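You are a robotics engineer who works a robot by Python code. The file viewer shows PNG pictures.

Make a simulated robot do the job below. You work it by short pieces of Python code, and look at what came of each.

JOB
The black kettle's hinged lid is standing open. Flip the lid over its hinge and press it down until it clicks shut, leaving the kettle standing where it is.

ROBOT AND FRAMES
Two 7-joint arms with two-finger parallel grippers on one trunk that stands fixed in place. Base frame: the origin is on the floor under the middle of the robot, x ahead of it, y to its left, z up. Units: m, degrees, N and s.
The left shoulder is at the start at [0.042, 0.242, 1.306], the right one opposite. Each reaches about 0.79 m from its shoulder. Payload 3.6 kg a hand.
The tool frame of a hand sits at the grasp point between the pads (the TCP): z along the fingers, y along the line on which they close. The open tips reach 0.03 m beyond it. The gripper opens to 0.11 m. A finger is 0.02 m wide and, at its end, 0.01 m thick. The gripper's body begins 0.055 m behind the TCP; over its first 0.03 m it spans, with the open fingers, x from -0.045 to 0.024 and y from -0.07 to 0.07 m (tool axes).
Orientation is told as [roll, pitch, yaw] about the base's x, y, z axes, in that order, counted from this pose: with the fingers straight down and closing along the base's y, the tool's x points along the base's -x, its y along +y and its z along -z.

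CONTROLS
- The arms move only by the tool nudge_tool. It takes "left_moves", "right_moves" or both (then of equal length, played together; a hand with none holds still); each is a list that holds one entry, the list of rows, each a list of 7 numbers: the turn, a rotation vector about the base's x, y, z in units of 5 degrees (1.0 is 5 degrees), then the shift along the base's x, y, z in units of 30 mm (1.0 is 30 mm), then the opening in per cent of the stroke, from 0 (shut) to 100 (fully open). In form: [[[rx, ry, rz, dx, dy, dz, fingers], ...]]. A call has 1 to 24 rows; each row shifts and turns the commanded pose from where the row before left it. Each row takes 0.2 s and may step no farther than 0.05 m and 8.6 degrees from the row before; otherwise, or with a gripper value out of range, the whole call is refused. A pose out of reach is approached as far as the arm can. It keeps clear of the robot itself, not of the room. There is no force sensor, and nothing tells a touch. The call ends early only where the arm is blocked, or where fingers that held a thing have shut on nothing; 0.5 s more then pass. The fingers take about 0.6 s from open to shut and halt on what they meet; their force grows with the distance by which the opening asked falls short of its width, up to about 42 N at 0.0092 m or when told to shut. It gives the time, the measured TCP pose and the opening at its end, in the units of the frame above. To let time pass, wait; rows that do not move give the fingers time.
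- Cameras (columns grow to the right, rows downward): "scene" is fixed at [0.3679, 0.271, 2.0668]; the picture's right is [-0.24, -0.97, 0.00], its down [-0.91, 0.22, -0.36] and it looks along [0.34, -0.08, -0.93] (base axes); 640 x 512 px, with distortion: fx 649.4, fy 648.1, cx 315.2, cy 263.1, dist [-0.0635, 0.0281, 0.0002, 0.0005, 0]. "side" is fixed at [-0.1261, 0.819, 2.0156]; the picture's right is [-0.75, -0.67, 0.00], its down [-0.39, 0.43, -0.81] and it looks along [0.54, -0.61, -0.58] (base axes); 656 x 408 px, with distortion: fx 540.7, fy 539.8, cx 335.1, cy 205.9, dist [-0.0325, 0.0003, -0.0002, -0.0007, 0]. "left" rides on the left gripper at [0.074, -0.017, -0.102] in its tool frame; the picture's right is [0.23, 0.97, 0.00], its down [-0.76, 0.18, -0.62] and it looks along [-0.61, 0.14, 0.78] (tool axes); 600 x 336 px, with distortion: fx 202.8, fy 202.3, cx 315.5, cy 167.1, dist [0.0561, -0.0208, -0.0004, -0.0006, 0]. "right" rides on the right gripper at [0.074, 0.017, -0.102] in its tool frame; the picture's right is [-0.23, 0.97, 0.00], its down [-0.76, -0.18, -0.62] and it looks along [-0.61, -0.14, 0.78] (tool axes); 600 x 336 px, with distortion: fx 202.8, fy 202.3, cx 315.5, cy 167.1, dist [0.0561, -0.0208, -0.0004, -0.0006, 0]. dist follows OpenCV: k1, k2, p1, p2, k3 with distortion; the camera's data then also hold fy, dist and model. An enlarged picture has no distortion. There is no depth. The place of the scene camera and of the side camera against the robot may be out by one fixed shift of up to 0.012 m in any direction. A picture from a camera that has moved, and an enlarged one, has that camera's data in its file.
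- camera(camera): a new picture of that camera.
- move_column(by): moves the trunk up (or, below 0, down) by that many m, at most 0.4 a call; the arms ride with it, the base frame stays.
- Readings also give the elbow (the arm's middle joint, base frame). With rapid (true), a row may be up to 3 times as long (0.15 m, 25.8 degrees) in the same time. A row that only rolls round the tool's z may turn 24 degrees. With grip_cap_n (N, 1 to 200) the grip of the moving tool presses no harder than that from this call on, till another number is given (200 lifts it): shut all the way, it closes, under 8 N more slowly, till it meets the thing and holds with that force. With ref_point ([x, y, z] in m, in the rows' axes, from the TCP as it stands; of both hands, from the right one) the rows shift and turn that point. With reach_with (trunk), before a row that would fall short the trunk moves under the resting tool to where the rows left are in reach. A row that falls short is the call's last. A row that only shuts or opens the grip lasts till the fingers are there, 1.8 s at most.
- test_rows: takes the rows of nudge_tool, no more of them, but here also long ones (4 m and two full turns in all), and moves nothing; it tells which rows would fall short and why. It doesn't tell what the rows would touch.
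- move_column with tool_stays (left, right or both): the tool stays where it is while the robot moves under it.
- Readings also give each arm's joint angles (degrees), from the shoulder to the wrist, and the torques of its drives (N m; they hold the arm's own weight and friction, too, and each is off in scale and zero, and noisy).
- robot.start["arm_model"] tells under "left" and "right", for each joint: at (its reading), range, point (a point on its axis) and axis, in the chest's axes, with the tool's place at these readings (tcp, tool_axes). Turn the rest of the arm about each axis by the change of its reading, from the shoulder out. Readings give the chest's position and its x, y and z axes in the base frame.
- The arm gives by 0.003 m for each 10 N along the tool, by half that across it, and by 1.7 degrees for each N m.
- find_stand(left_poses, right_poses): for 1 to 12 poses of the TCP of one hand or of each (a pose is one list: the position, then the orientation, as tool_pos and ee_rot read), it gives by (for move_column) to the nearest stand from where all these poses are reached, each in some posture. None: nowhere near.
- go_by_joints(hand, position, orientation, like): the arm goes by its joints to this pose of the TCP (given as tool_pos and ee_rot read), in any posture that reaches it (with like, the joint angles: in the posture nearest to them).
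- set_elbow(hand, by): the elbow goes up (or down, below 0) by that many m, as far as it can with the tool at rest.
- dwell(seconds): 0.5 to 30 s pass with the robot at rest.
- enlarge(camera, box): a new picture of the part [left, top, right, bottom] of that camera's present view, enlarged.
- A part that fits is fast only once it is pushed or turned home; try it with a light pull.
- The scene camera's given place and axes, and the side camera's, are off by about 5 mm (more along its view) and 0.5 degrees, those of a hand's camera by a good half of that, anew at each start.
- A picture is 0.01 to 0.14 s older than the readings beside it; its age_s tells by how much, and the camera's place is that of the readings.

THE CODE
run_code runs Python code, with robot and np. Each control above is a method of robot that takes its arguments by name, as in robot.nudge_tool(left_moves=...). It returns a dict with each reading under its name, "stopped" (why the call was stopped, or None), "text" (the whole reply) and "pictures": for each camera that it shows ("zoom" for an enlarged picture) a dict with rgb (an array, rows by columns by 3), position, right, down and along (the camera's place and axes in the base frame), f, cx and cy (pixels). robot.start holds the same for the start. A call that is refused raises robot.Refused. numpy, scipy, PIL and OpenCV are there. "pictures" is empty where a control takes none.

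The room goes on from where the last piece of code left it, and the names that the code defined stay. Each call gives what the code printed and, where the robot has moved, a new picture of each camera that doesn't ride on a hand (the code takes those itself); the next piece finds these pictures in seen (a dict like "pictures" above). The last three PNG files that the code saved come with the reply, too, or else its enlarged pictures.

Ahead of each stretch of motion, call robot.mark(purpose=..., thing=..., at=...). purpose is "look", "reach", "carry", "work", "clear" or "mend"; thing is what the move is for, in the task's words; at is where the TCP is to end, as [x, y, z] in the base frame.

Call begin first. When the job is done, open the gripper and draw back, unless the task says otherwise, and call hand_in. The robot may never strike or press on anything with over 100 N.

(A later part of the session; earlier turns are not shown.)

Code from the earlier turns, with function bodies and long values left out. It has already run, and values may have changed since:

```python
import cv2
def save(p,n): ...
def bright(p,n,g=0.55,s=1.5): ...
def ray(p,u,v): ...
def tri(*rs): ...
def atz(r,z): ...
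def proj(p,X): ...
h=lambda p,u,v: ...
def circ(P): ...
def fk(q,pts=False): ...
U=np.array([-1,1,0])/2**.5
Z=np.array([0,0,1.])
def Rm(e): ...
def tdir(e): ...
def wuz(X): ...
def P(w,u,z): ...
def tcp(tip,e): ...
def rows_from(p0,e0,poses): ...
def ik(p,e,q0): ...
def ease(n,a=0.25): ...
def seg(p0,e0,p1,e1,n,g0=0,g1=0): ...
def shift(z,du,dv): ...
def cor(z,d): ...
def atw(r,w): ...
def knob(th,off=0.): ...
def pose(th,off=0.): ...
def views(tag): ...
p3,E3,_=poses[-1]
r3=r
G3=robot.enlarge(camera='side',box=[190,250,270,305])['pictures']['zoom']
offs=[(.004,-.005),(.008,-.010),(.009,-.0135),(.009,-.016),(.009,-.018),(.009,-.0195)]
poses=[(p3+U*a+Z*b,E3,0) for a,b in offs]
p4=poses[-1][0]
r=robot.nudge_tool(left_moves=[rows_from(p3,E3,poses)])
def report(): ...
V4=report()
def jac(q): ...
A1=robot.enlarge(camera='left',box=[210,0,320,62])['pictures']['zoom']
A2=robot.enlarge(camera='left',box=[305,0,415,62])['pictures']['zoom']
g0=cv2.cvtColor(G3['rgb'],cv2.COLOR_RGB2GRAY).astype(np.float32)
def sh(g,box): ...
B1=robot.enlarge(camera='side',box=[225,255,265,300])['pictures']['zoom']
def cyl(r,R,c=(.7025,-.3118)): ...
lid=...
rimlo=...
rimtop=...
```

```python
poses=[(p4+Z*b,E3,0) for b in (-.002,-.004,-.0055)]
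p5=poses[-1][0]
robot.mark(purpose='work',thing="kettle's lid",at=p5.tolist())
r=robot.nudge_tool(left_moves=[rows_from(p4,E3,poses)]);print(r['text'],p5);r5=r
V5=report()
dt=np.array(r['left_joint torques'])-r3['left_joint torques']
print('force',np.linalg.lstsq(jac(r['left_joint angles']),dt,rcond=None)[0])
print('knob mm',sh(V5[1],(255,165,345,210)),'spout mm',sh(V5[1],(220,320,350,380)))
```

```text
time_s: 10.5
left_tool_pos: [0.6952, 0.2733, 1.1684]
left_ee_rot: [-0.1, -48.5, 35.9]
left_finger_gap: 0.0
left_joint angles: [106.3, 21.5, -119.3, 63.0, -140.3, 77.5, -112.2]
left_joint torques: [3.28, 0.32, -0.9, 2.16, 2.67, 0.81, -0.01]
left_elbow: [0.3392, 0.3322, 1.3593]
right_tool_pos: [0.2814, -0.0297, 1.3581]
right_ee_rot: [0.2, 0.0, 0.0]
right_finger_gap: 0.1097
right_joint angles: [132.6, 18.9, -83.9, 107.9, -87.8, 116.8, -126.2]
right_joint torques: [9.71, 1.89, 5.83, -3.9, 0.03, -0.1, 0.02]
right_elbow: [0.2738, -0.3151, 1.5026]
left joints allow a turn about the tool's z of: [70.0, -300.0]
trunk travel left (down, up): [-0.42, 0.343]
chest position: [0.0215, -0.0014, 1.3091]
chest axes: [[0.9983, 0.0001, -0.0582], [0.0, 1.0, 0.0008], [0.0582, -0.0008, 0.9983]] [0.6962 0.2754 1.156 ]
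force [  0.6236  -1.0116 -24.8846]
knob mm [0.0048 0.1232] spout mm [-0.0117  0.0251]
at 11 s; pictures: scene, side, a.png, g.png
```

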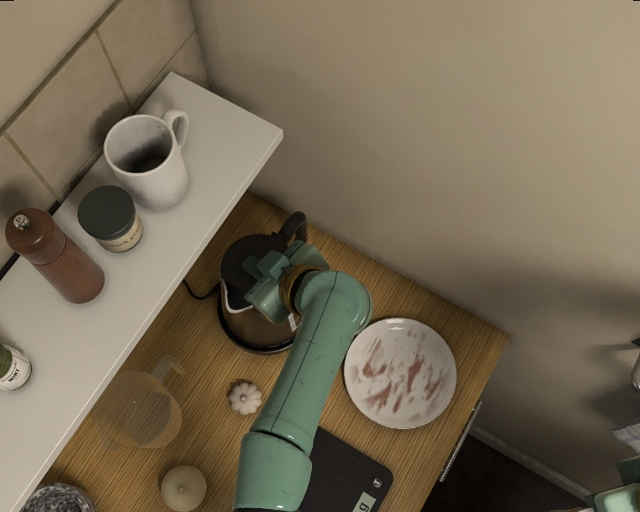

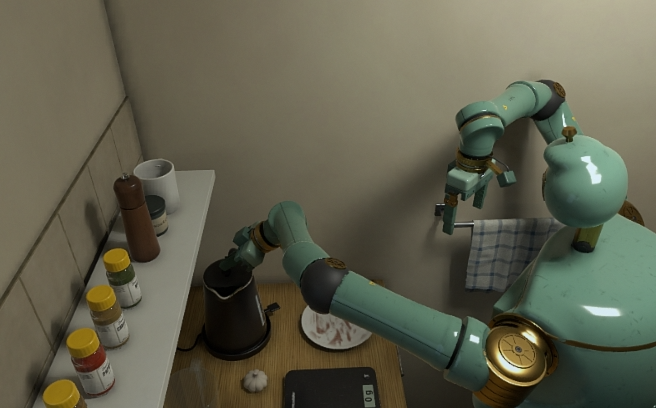

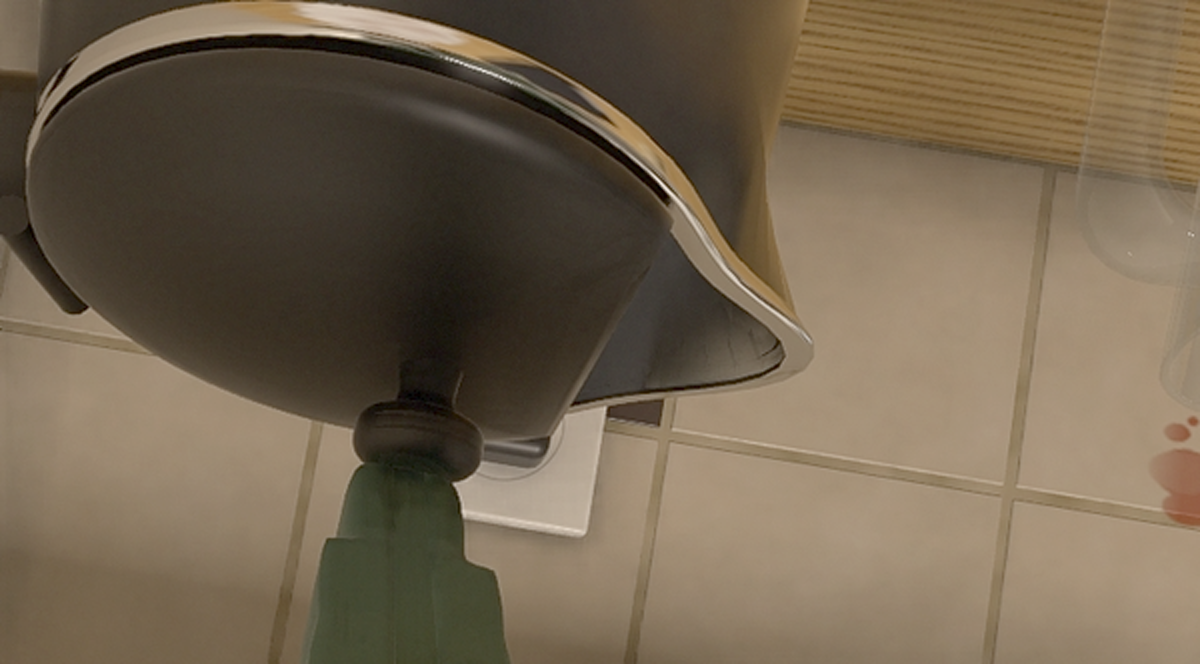

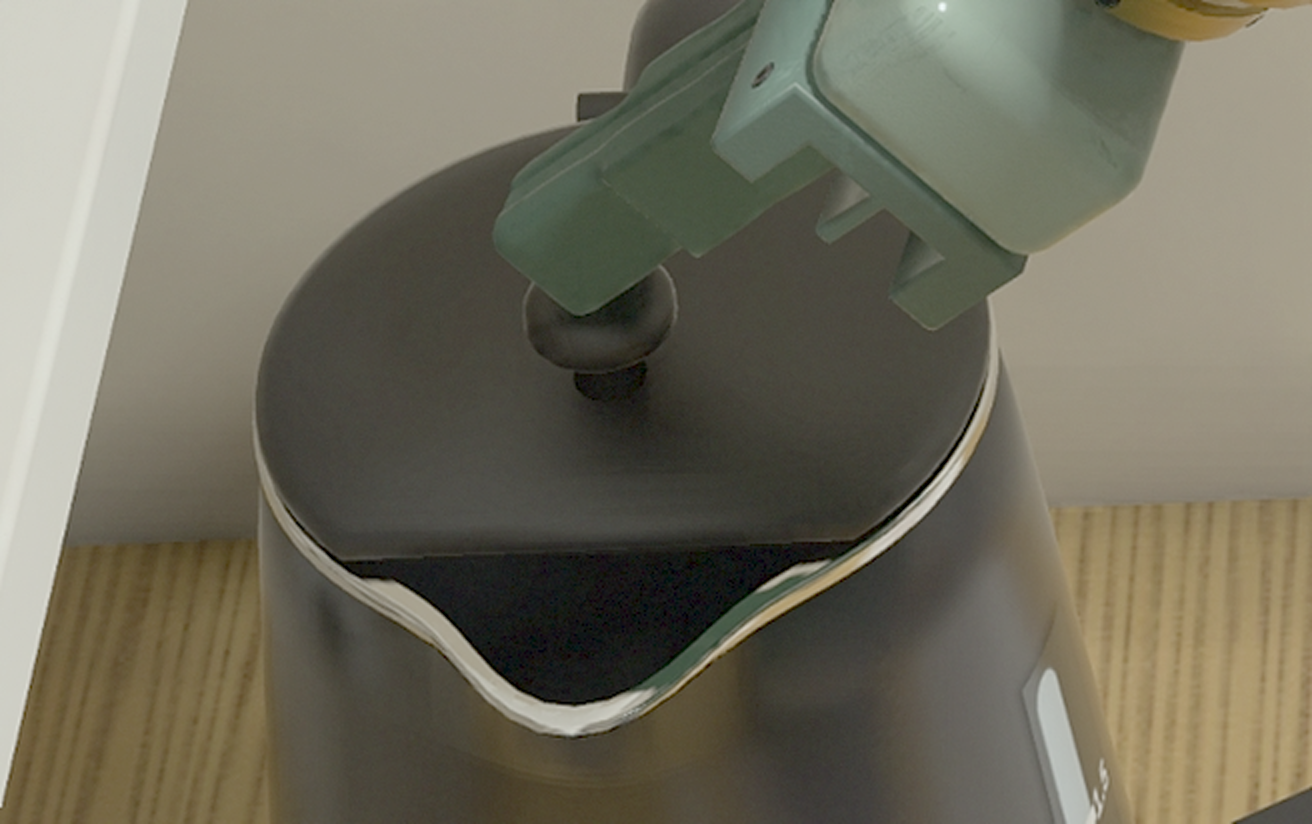

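```python
path=[(0,.010,0),(0,.024,0),(.010,.040,10),(.030,.056,35),(.060,.070,60),(.092,.082,85),(.118,.090,100),(.130,.094,100)]
back=-np.array([np.cos(np.radians(25)),np.sin(np.radians(25)),0])
poses=[(p5+back*a+Z*b,E3,g) for a,b,g in path]
p6=poses[-1][0]
robot.mark(purpose='clear',thing="kettle's lid",at=p6.tolist())
r=robot.nudge_tool(left_moves=[rows_from(p5,E3,poses)]);print(r['text'],p6)
V6=report()
print('knob mm',sh(V6[1],(255,165,345,210)),'spout mm',sh(V6[1],(220,320,350,380)))
bright(robot.enlarge(camera='side',box=[160,210,320,370])['pictures']['zoom'],'f.png',g=.8,s=1)
```

```text
time_s: 12.7
left_tool_pos: [0.5786, 0.2226, 1.2508]
left_ee_rot: [0.2, -47.0, 35.9]
left_finger_gap: 0.11
left_joint angles: [125.8, 27.6, -120.8, 97.0, -140.1, 98.2, -105.8]
left_joint torques: [16.05, -0.21, 4.78, -2.87, -0.54, -0.17, -0.06]
left_elbow: [0.2942, 0.3637, 1.4472]
right_tool_pos: [0.284, -0.0277, 1.3579]
right_ee_rot: [0.1, 0.1, 0.0]
right_finger_gap: 0.1097
right_joint angles: [133.0, 18.8, -83.8, 107.5, -87.7, 117.2, -126.6]
right_joint torques: [9.52, 1.78, 5.68, -3.68, 0.02, -0.14, 0.03]
right_elbow: [0.2746, -0.3146, 1.5047]
left joints allow a turn about the tool's z of: [80.0, -290.0]
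trunk travel left (down, up): [-0.42, 0.343]
chest position: [0.0224, -0.0004, 1.3066]
chest axes: [[0.9981, 0.0, -0.062], [0.0, 1.0, 0.0], [0.062, 0.0, 0.9981]] [0.5784 0.2205 1.25  ]
knob mm [-0.2659  1.1261] spout mm [-0.198  -0.1215]
at 13 s; pictures: scene, side, a.png, g.png, f.png
```

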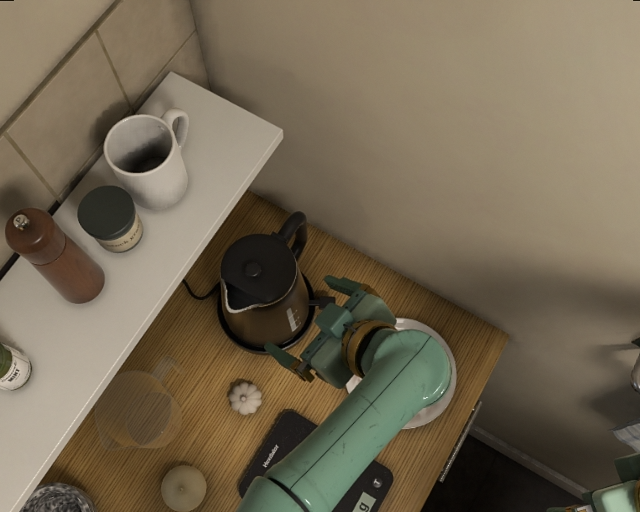

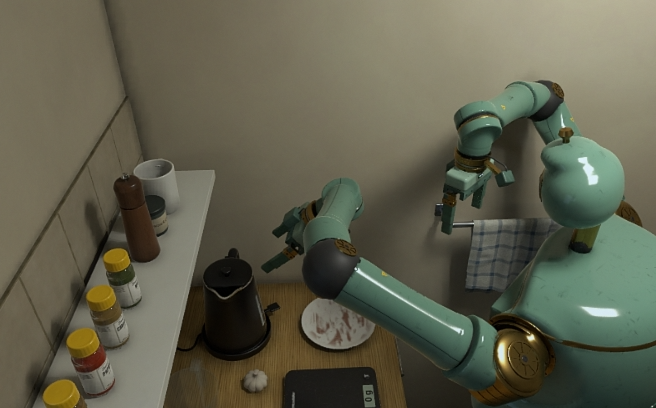

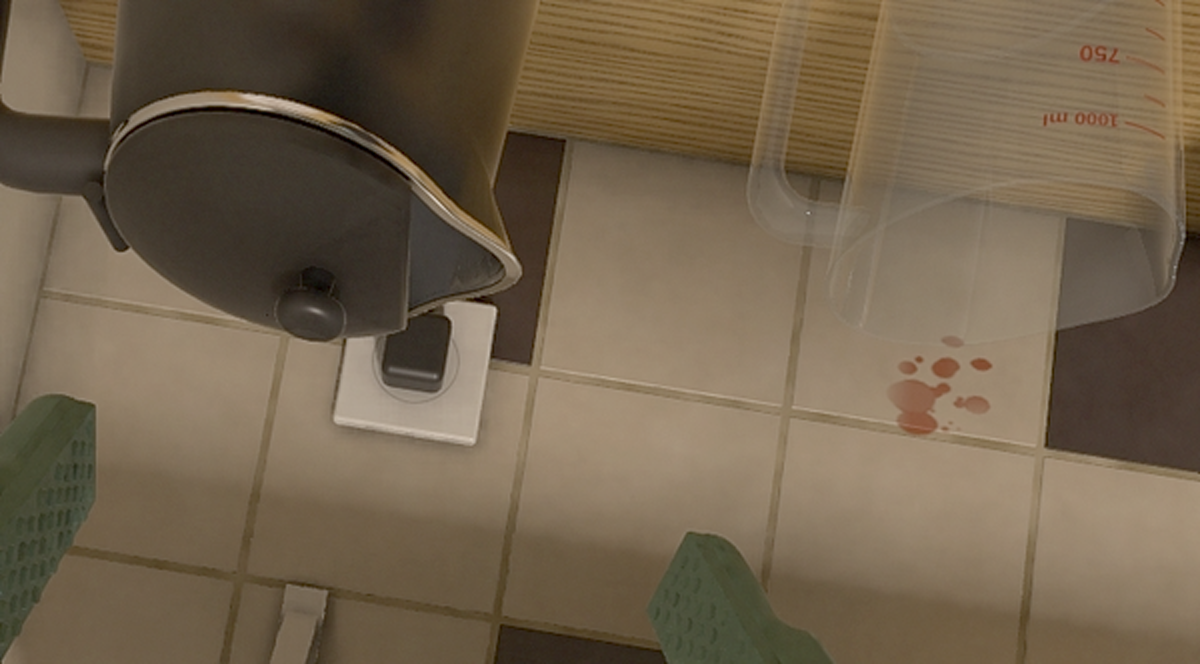

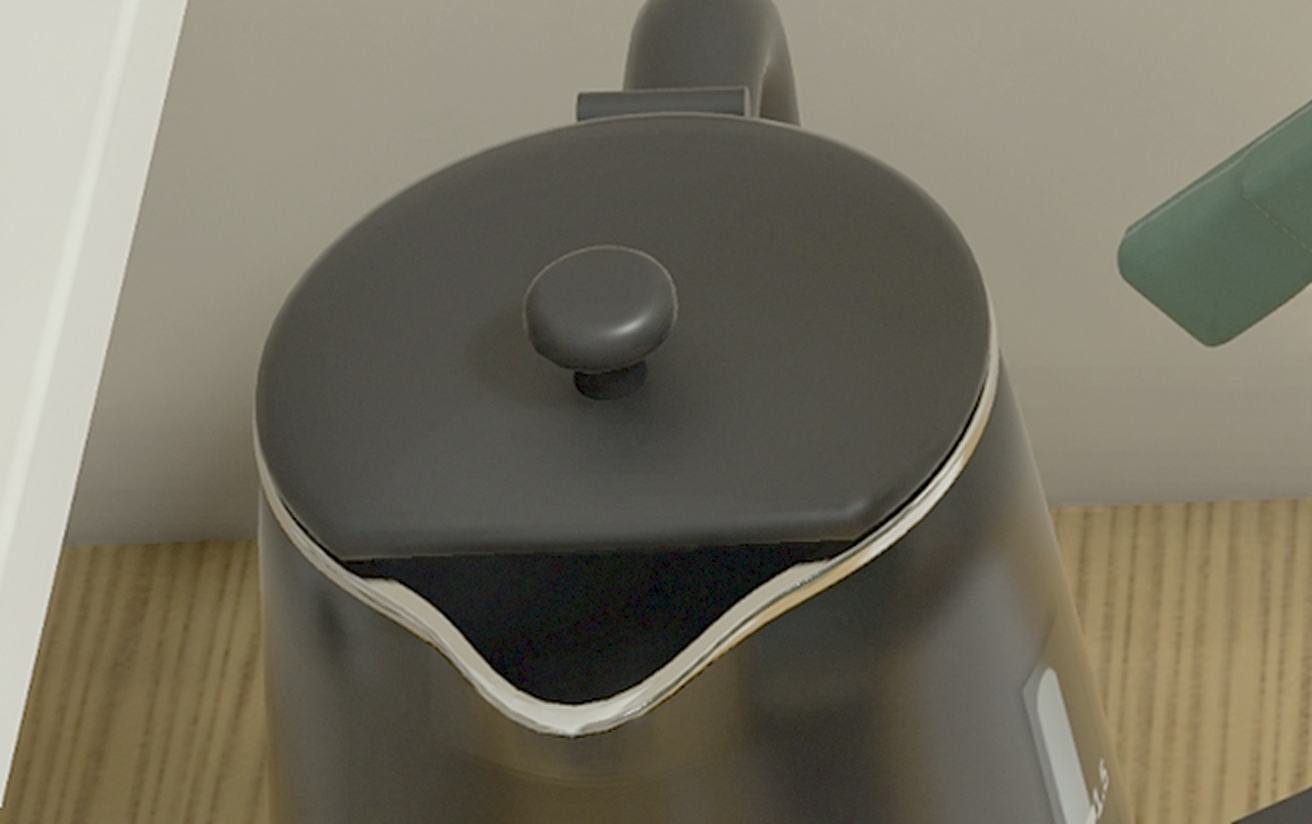

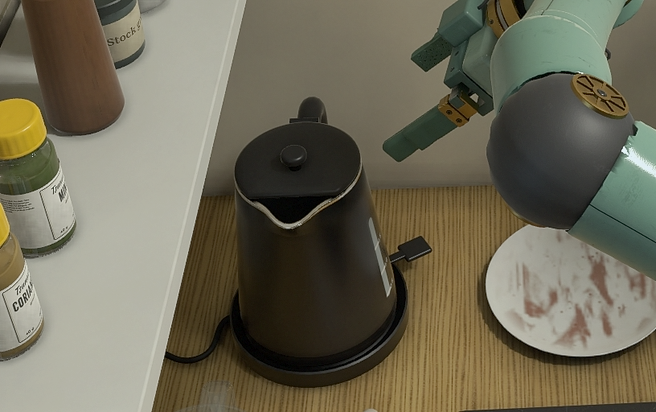

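Request:
hand_in()

```text
Handed in.
```

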